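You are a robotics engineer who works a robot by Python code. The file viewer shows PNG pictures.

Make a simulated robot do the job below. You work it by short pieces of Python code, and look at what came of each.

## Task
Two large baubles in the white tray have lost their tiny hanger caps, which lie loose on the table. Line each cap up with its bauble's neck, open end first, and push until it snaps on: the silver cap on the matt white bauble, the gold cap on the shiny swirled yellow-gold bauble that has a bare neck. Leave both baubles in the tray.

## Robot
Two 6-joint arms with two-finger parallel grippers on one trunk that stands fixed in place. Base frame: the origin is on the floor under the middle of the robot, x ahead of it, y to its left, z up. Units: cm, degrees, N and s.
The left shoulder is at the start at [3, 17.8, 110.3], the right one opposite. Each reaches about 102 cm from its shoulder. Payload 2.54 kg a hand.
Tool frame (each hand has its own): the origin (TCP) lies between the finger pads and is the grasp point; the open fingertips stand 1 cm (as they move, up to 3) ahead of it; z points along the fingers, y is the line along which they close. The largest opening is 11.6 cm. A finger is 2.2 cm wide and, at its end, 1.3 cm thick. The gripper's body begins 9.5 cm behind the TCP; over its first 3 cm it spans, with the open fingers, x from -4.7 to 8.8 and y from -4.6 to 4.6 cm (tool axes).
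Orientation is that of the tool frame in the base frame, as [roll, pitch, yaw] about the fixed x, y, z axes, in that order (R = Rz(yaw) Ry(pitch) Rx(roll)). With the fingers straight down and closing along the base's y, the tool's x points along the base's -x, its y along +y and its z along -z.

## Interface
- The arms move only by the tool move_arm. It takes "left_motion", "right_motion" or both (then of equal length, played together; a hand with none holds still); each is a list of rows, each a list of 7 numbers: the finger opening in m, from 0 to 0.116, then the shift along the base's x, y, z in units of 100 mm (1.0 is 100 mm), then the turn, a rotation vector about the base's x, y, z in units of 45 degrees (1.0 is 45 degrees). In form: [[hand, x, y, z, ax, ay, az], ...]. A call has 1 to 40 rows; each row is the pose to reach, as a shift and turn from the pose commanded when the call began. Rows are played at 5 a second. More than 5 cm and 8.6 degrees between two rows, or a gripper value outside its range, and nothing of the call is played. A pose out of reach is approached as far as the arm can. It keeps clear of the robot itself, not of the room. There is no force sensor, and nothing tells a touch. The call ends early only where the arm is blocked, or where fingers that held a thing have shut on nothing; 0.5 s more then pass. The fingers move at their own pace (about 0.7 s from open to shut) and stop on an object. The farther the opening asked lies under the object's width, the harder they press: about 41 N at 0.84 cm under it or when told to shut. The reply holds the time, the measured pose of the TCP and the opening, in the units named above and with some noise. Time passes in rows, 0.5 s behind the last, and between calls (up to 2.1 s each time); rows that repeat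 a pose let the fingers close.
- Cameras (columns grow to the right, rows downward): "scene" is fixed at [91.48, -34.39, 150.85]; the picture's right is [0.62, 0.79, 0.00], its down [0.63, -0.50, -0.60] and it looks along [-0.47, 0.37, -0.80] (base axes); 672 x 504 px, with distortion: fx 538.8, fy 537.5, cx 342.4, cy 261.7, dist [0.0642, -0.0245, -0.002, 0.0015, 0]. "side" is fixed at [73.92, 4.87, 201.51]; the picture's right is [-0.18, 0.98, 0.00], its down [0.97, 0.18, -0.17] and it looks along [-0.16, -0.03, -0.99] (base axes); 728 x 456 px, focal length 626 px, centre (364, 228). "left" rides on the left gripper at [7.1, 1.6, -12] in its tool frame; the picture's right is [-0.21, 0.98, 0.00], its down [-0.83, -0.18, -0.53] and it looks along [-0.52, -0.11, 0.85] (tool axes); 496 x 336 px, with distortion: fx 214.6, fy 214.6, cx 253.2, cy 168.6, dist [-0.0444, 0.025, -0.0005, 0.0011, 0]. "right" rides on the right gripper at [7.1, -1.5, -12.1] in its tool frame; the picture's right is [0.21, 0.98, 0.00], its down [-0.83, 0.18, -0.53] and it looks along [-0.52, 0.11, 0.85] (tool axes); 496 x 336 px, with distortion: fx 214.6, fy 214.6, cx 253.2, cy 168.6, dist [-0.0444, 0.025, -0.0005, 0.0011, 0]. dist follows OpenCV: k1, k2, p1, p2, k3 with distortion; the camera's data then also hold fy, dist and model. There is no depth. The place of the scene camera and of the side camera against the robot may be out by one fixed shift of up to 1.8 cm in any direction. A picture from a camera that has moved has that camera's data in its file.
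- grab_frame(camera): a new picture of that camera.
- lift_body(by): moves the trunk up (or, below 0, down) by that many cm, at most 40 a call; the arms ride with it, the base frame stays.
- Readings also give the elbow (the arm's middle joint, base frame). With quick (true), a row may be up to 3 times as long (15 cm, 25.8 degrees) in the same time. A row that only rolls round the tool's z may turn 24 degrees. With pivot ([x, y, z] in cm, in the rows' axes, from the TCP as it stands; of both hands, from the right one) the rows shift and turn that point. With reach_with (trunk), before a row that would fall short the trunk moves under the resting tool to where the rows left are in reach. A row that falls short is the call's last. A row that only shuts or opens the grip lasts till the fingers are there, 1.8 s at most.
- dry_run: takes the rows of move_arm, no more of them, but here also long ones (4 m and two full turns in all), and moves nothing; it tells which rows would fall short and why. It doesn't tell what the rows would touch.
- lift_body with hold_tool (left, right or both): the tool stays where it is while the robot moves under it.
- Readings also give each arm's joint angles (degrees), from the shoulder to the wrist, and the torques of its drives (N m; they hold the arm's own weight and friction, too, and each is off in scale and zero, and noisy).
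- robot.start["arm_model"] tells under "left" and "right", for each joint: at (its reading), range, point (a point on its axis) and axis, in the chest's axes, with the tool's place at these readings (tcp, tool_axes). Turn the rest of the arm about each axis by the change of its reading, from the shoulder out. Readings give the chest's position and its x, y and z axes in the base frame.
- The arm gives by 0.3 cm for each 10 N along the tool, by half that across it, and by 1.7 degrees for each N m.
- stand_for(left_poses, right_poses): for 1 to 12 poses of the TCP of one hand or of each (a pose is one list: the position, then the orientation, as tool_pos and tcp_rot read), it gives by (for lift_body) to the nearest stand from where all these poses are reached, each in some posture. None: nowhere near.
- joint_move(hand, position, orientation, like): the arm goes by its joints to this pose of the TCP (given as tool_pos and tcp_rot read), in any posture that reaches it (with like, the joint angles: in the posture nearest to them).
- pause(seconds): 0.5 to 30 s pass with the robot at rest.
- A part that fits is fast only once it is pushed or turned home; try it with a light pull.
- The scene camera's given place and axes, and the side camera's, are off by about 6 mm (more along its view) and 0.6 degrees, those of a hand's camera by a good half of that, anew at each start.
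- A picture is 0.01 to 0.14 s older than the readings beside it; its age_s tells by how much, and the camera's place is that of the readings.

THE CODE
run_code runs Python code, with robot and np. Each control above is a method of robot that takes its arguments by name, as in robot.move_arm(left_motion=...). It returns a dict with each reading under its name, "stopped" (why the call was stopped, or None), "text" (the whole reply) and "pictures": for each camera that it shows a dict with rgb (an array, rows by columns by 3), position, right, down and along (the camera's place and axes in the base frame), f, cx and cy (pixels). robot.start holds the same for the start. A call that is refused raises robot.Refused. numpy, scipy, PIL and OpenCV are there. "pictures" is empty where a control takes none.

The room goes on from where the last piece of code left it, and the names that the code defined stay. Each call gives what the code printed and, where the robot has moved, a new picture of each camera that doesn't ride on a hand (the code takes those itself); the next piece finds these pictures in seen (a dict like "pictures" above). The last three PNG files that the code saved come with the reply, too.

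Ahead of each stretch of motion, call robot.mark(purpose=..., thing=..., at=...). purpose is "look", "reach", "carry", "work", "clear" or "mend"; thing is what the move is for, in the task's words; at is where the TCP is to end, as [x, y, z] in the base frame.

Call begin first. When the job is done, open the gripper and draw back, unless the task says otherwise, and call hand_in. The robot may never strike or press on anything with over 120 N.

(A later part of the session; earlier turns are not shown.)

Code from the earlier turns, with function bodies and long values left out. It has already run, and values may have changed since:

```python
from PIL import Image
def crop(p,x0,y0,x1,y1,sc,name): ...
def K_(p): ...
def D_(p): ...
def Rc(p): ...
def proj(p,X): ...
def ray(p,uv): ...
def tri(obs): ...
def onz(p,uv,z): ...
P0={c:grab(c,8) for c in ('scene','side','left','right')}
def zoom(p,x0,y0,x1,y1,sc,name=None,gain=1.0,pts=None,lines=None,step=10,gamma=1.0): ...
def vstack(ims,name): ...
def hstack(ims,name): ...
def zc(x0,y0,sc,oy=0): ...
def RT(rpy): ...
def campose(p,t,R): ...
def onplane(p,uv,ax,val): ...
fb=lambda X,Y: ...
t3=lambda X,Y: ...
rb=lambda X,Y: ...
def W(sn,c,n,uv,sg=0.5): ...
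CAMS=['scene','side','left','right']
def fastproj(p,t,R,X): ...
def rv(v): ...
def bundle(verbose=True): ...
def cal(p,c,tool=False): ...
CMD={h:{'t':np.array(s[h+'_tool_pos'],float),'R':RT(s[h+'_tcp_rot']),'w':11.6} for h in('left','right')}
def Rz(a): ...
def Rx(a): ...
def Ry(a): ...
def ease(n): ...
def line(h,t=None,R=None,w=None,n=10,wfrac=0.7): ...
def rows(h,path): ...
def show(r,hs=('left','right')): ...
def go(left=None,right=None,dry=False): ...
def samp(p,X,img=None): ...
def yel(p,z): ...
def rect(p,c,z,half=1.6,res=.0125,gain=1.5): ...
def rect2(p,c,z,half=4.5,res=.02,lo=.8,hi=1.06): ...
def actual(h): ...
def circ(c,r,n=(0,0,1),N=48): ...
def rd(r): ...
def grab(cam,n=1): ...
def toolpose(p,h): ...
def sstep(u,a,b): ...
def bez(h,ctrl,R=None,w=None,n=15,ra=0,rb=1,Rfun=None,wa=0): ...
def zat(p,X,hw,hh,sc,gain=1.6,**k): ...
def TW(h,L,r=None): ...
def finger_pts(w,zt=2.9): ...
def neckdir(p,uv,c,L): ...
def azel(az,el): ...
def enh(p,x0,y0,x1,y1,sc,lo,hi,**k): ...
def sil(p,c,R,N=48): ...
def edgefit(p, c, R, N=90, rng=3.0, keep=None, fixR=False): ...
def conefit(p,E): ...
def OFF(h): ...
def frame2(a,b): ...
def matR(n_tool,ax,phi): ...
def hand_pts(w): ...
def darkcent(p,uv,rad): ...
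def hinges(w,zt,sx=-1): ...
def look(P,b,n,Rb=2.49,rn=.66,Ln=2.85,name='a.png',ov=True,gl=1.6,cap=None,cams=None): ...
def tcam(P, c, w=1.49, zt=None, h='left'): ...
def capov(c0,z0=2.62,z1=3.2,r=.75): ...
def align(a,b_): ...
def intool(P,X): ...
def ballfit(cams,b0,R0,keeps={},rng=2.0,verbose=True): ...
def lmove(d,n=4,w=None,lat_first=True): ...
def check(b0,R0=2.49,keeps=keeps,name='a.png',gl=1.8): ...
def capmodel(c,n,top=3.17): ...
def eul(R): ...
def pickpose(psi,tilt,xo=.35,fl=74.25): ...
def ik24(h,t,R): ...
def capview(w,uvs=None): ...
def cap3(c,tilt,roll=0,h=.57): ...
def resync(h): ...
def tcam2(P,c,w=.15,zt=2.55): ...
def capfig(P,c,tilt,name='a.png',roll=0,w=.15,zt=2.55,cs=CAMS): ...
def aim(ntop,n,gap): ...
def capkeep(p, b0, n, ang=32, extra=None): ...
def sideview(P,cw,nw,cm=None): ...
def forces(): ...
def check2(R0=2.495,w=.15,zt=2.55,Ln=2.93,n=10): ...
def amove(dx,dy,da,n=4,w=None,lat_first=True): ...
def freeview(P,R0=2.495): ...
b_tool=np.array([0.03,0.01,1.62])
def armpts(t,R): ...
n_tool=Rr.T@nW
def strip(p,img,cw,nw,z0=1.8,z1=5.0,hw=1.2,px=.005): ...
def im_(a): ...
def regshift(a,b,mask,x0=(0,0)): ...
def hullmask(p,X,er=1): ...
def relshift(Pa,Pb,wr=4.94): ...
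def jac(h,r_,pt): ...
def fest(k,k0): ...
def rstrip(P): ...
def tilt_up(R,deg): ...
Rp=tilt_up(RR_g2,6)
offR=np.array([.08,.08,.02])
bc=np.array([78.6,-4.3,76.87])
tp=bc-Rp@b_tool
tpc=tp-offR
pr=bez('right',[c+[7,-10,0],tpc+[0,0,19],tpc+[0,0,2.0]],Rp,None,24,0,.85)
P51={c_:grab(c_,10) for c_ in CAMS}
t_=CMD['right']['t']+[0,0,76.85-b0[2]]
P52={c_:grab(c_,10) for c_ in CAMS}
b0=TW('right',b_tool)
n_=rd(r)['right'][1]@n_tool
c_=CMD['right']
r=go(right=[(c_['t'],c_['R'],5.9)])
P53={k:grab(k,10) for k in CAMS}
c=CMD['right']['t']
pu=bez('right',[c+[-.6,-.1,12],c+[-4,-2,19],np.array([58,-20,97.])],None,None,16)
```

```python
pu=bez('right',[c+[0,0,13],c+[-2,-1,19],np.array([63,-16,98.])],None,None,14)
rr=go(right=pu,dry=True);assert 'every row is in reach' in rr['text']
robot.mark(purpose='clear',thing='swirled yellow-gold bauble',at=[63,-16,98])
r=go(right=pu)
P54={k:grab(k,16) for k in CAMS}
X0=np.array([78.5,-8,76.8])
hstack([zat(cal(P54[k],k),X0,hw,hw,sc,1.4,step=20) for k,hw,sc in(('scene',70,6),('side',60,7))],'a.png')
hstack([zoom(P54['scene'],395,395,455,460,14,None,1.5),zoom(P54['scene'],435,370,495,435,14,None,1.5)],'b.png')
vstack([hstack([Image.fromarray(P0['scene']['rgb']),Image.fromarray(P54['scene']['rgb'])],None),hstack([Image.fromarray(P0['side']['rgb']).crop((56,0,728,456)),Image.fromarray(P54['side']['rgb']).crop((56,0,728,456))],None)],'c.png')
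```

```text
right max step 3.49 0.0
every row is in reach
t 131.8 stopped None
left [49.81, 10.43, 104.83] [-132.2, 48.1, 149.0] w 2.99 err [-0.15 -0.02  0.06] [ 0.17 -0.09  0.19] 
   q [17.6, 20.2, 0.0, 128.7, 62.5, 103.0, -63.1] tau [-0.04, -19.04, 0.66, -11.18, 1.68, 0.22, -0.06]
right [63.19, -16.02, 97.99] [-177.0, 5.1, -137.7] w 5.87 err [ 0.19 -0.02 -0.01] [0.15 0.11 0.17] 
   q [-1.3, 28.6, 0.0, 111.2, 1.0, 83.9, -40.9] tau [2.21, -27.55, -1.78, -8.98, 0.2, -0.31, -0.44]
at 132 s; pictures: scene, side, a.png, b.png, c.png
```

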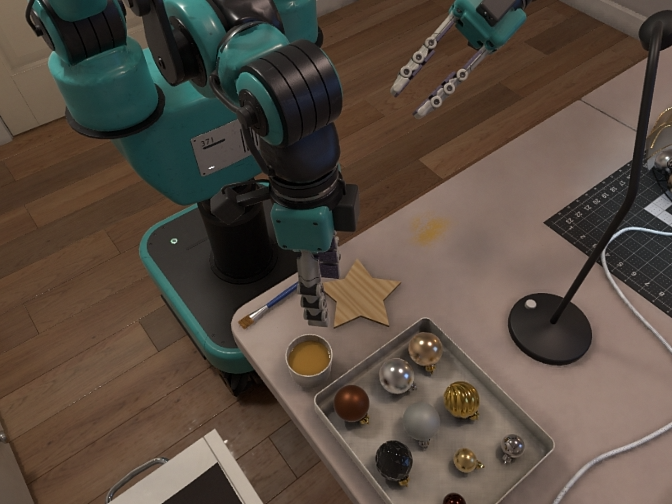

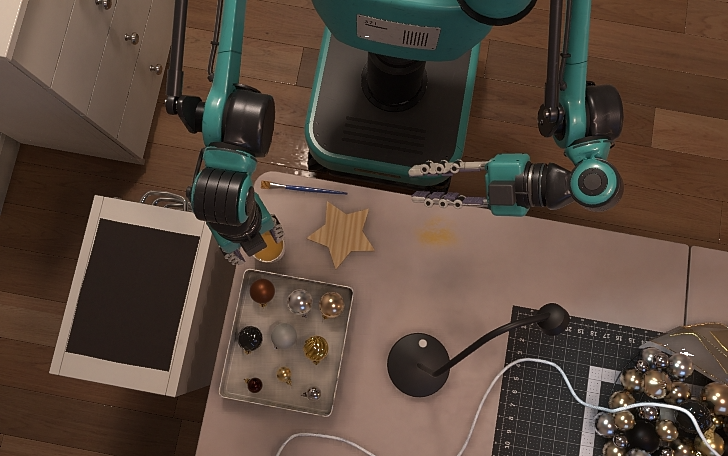

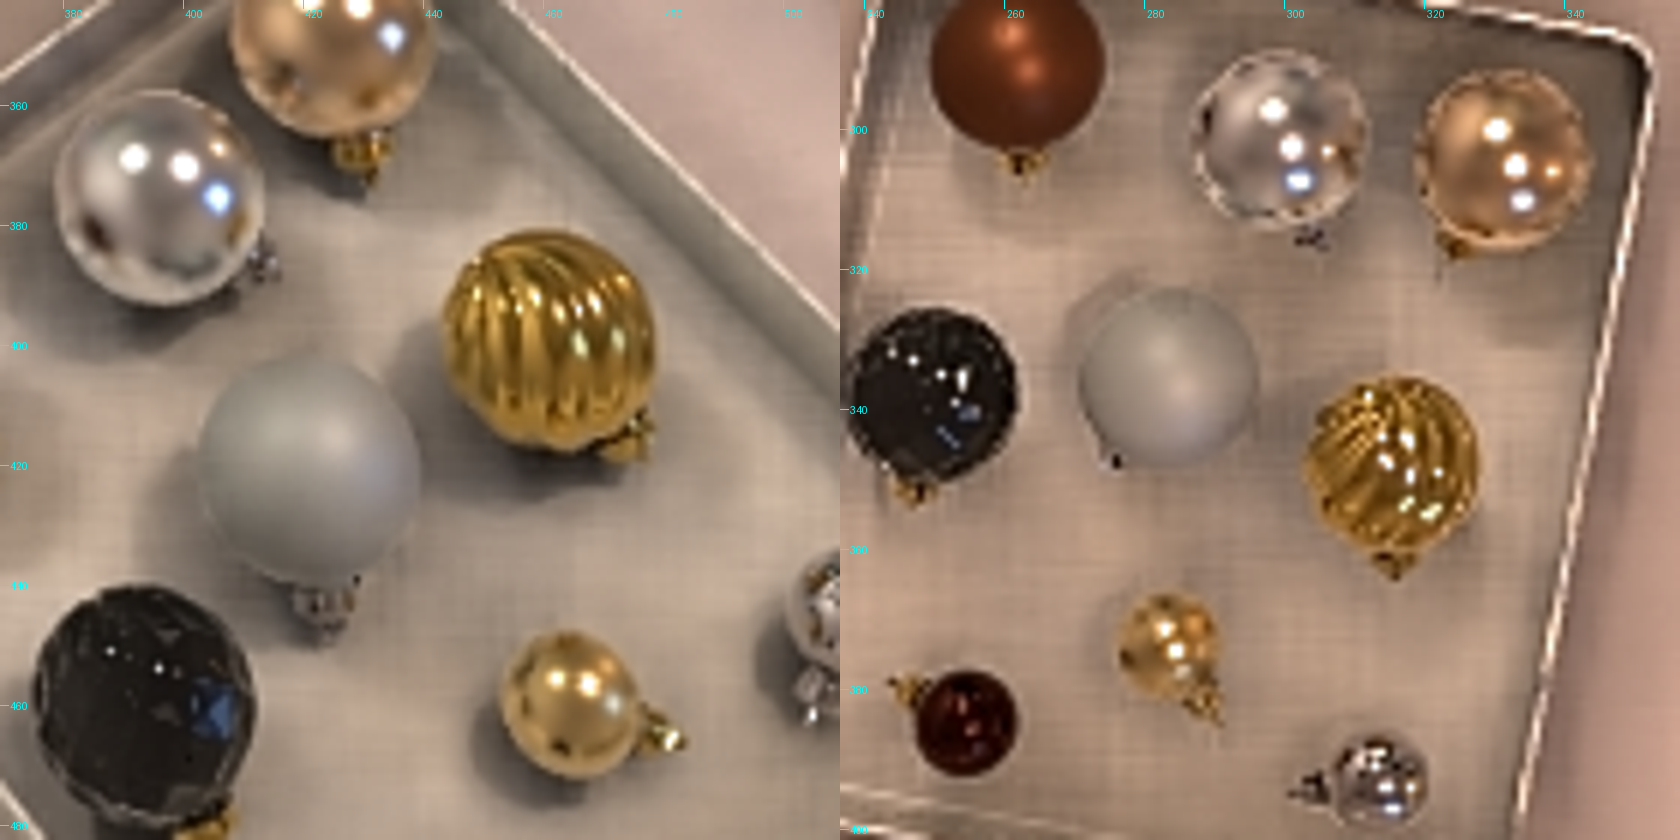

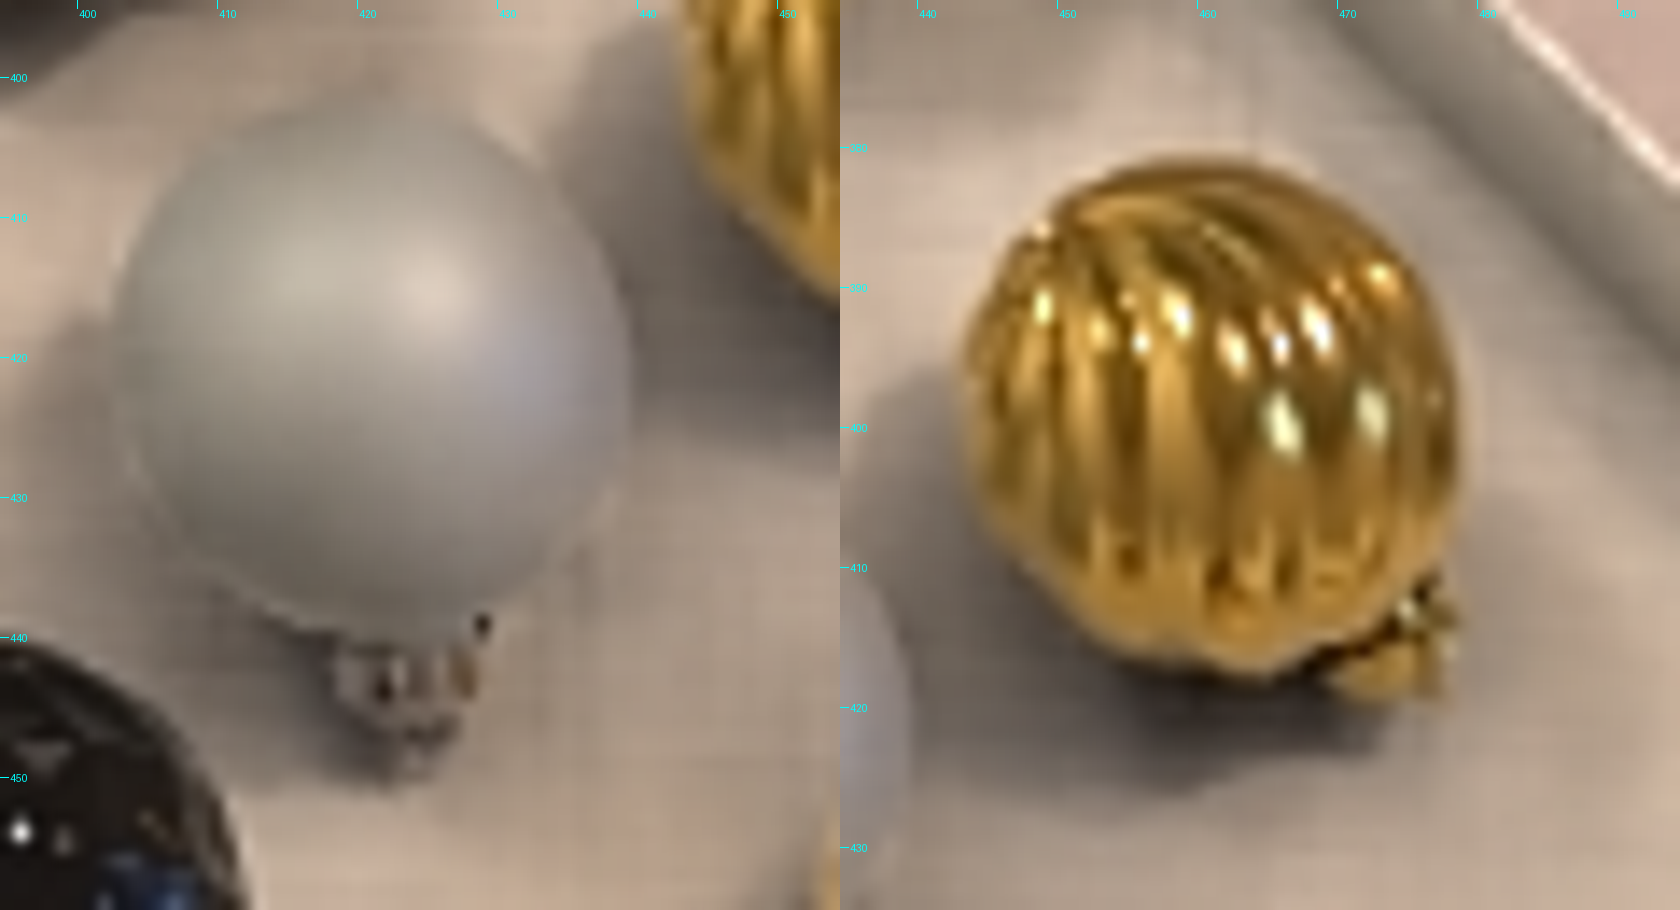

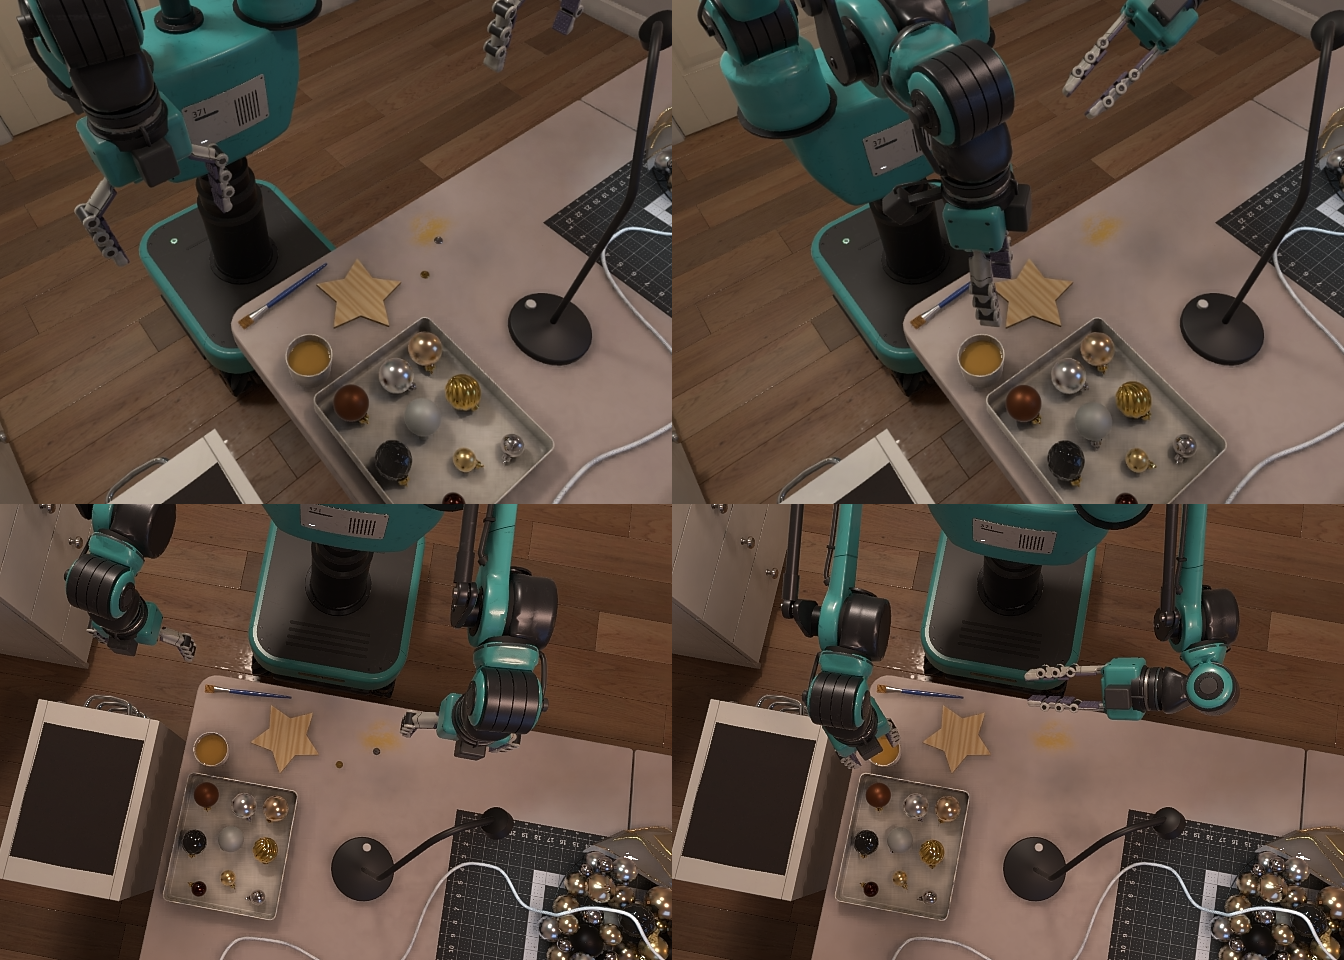

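Request:
hand_in()

```text
Handed in.
```

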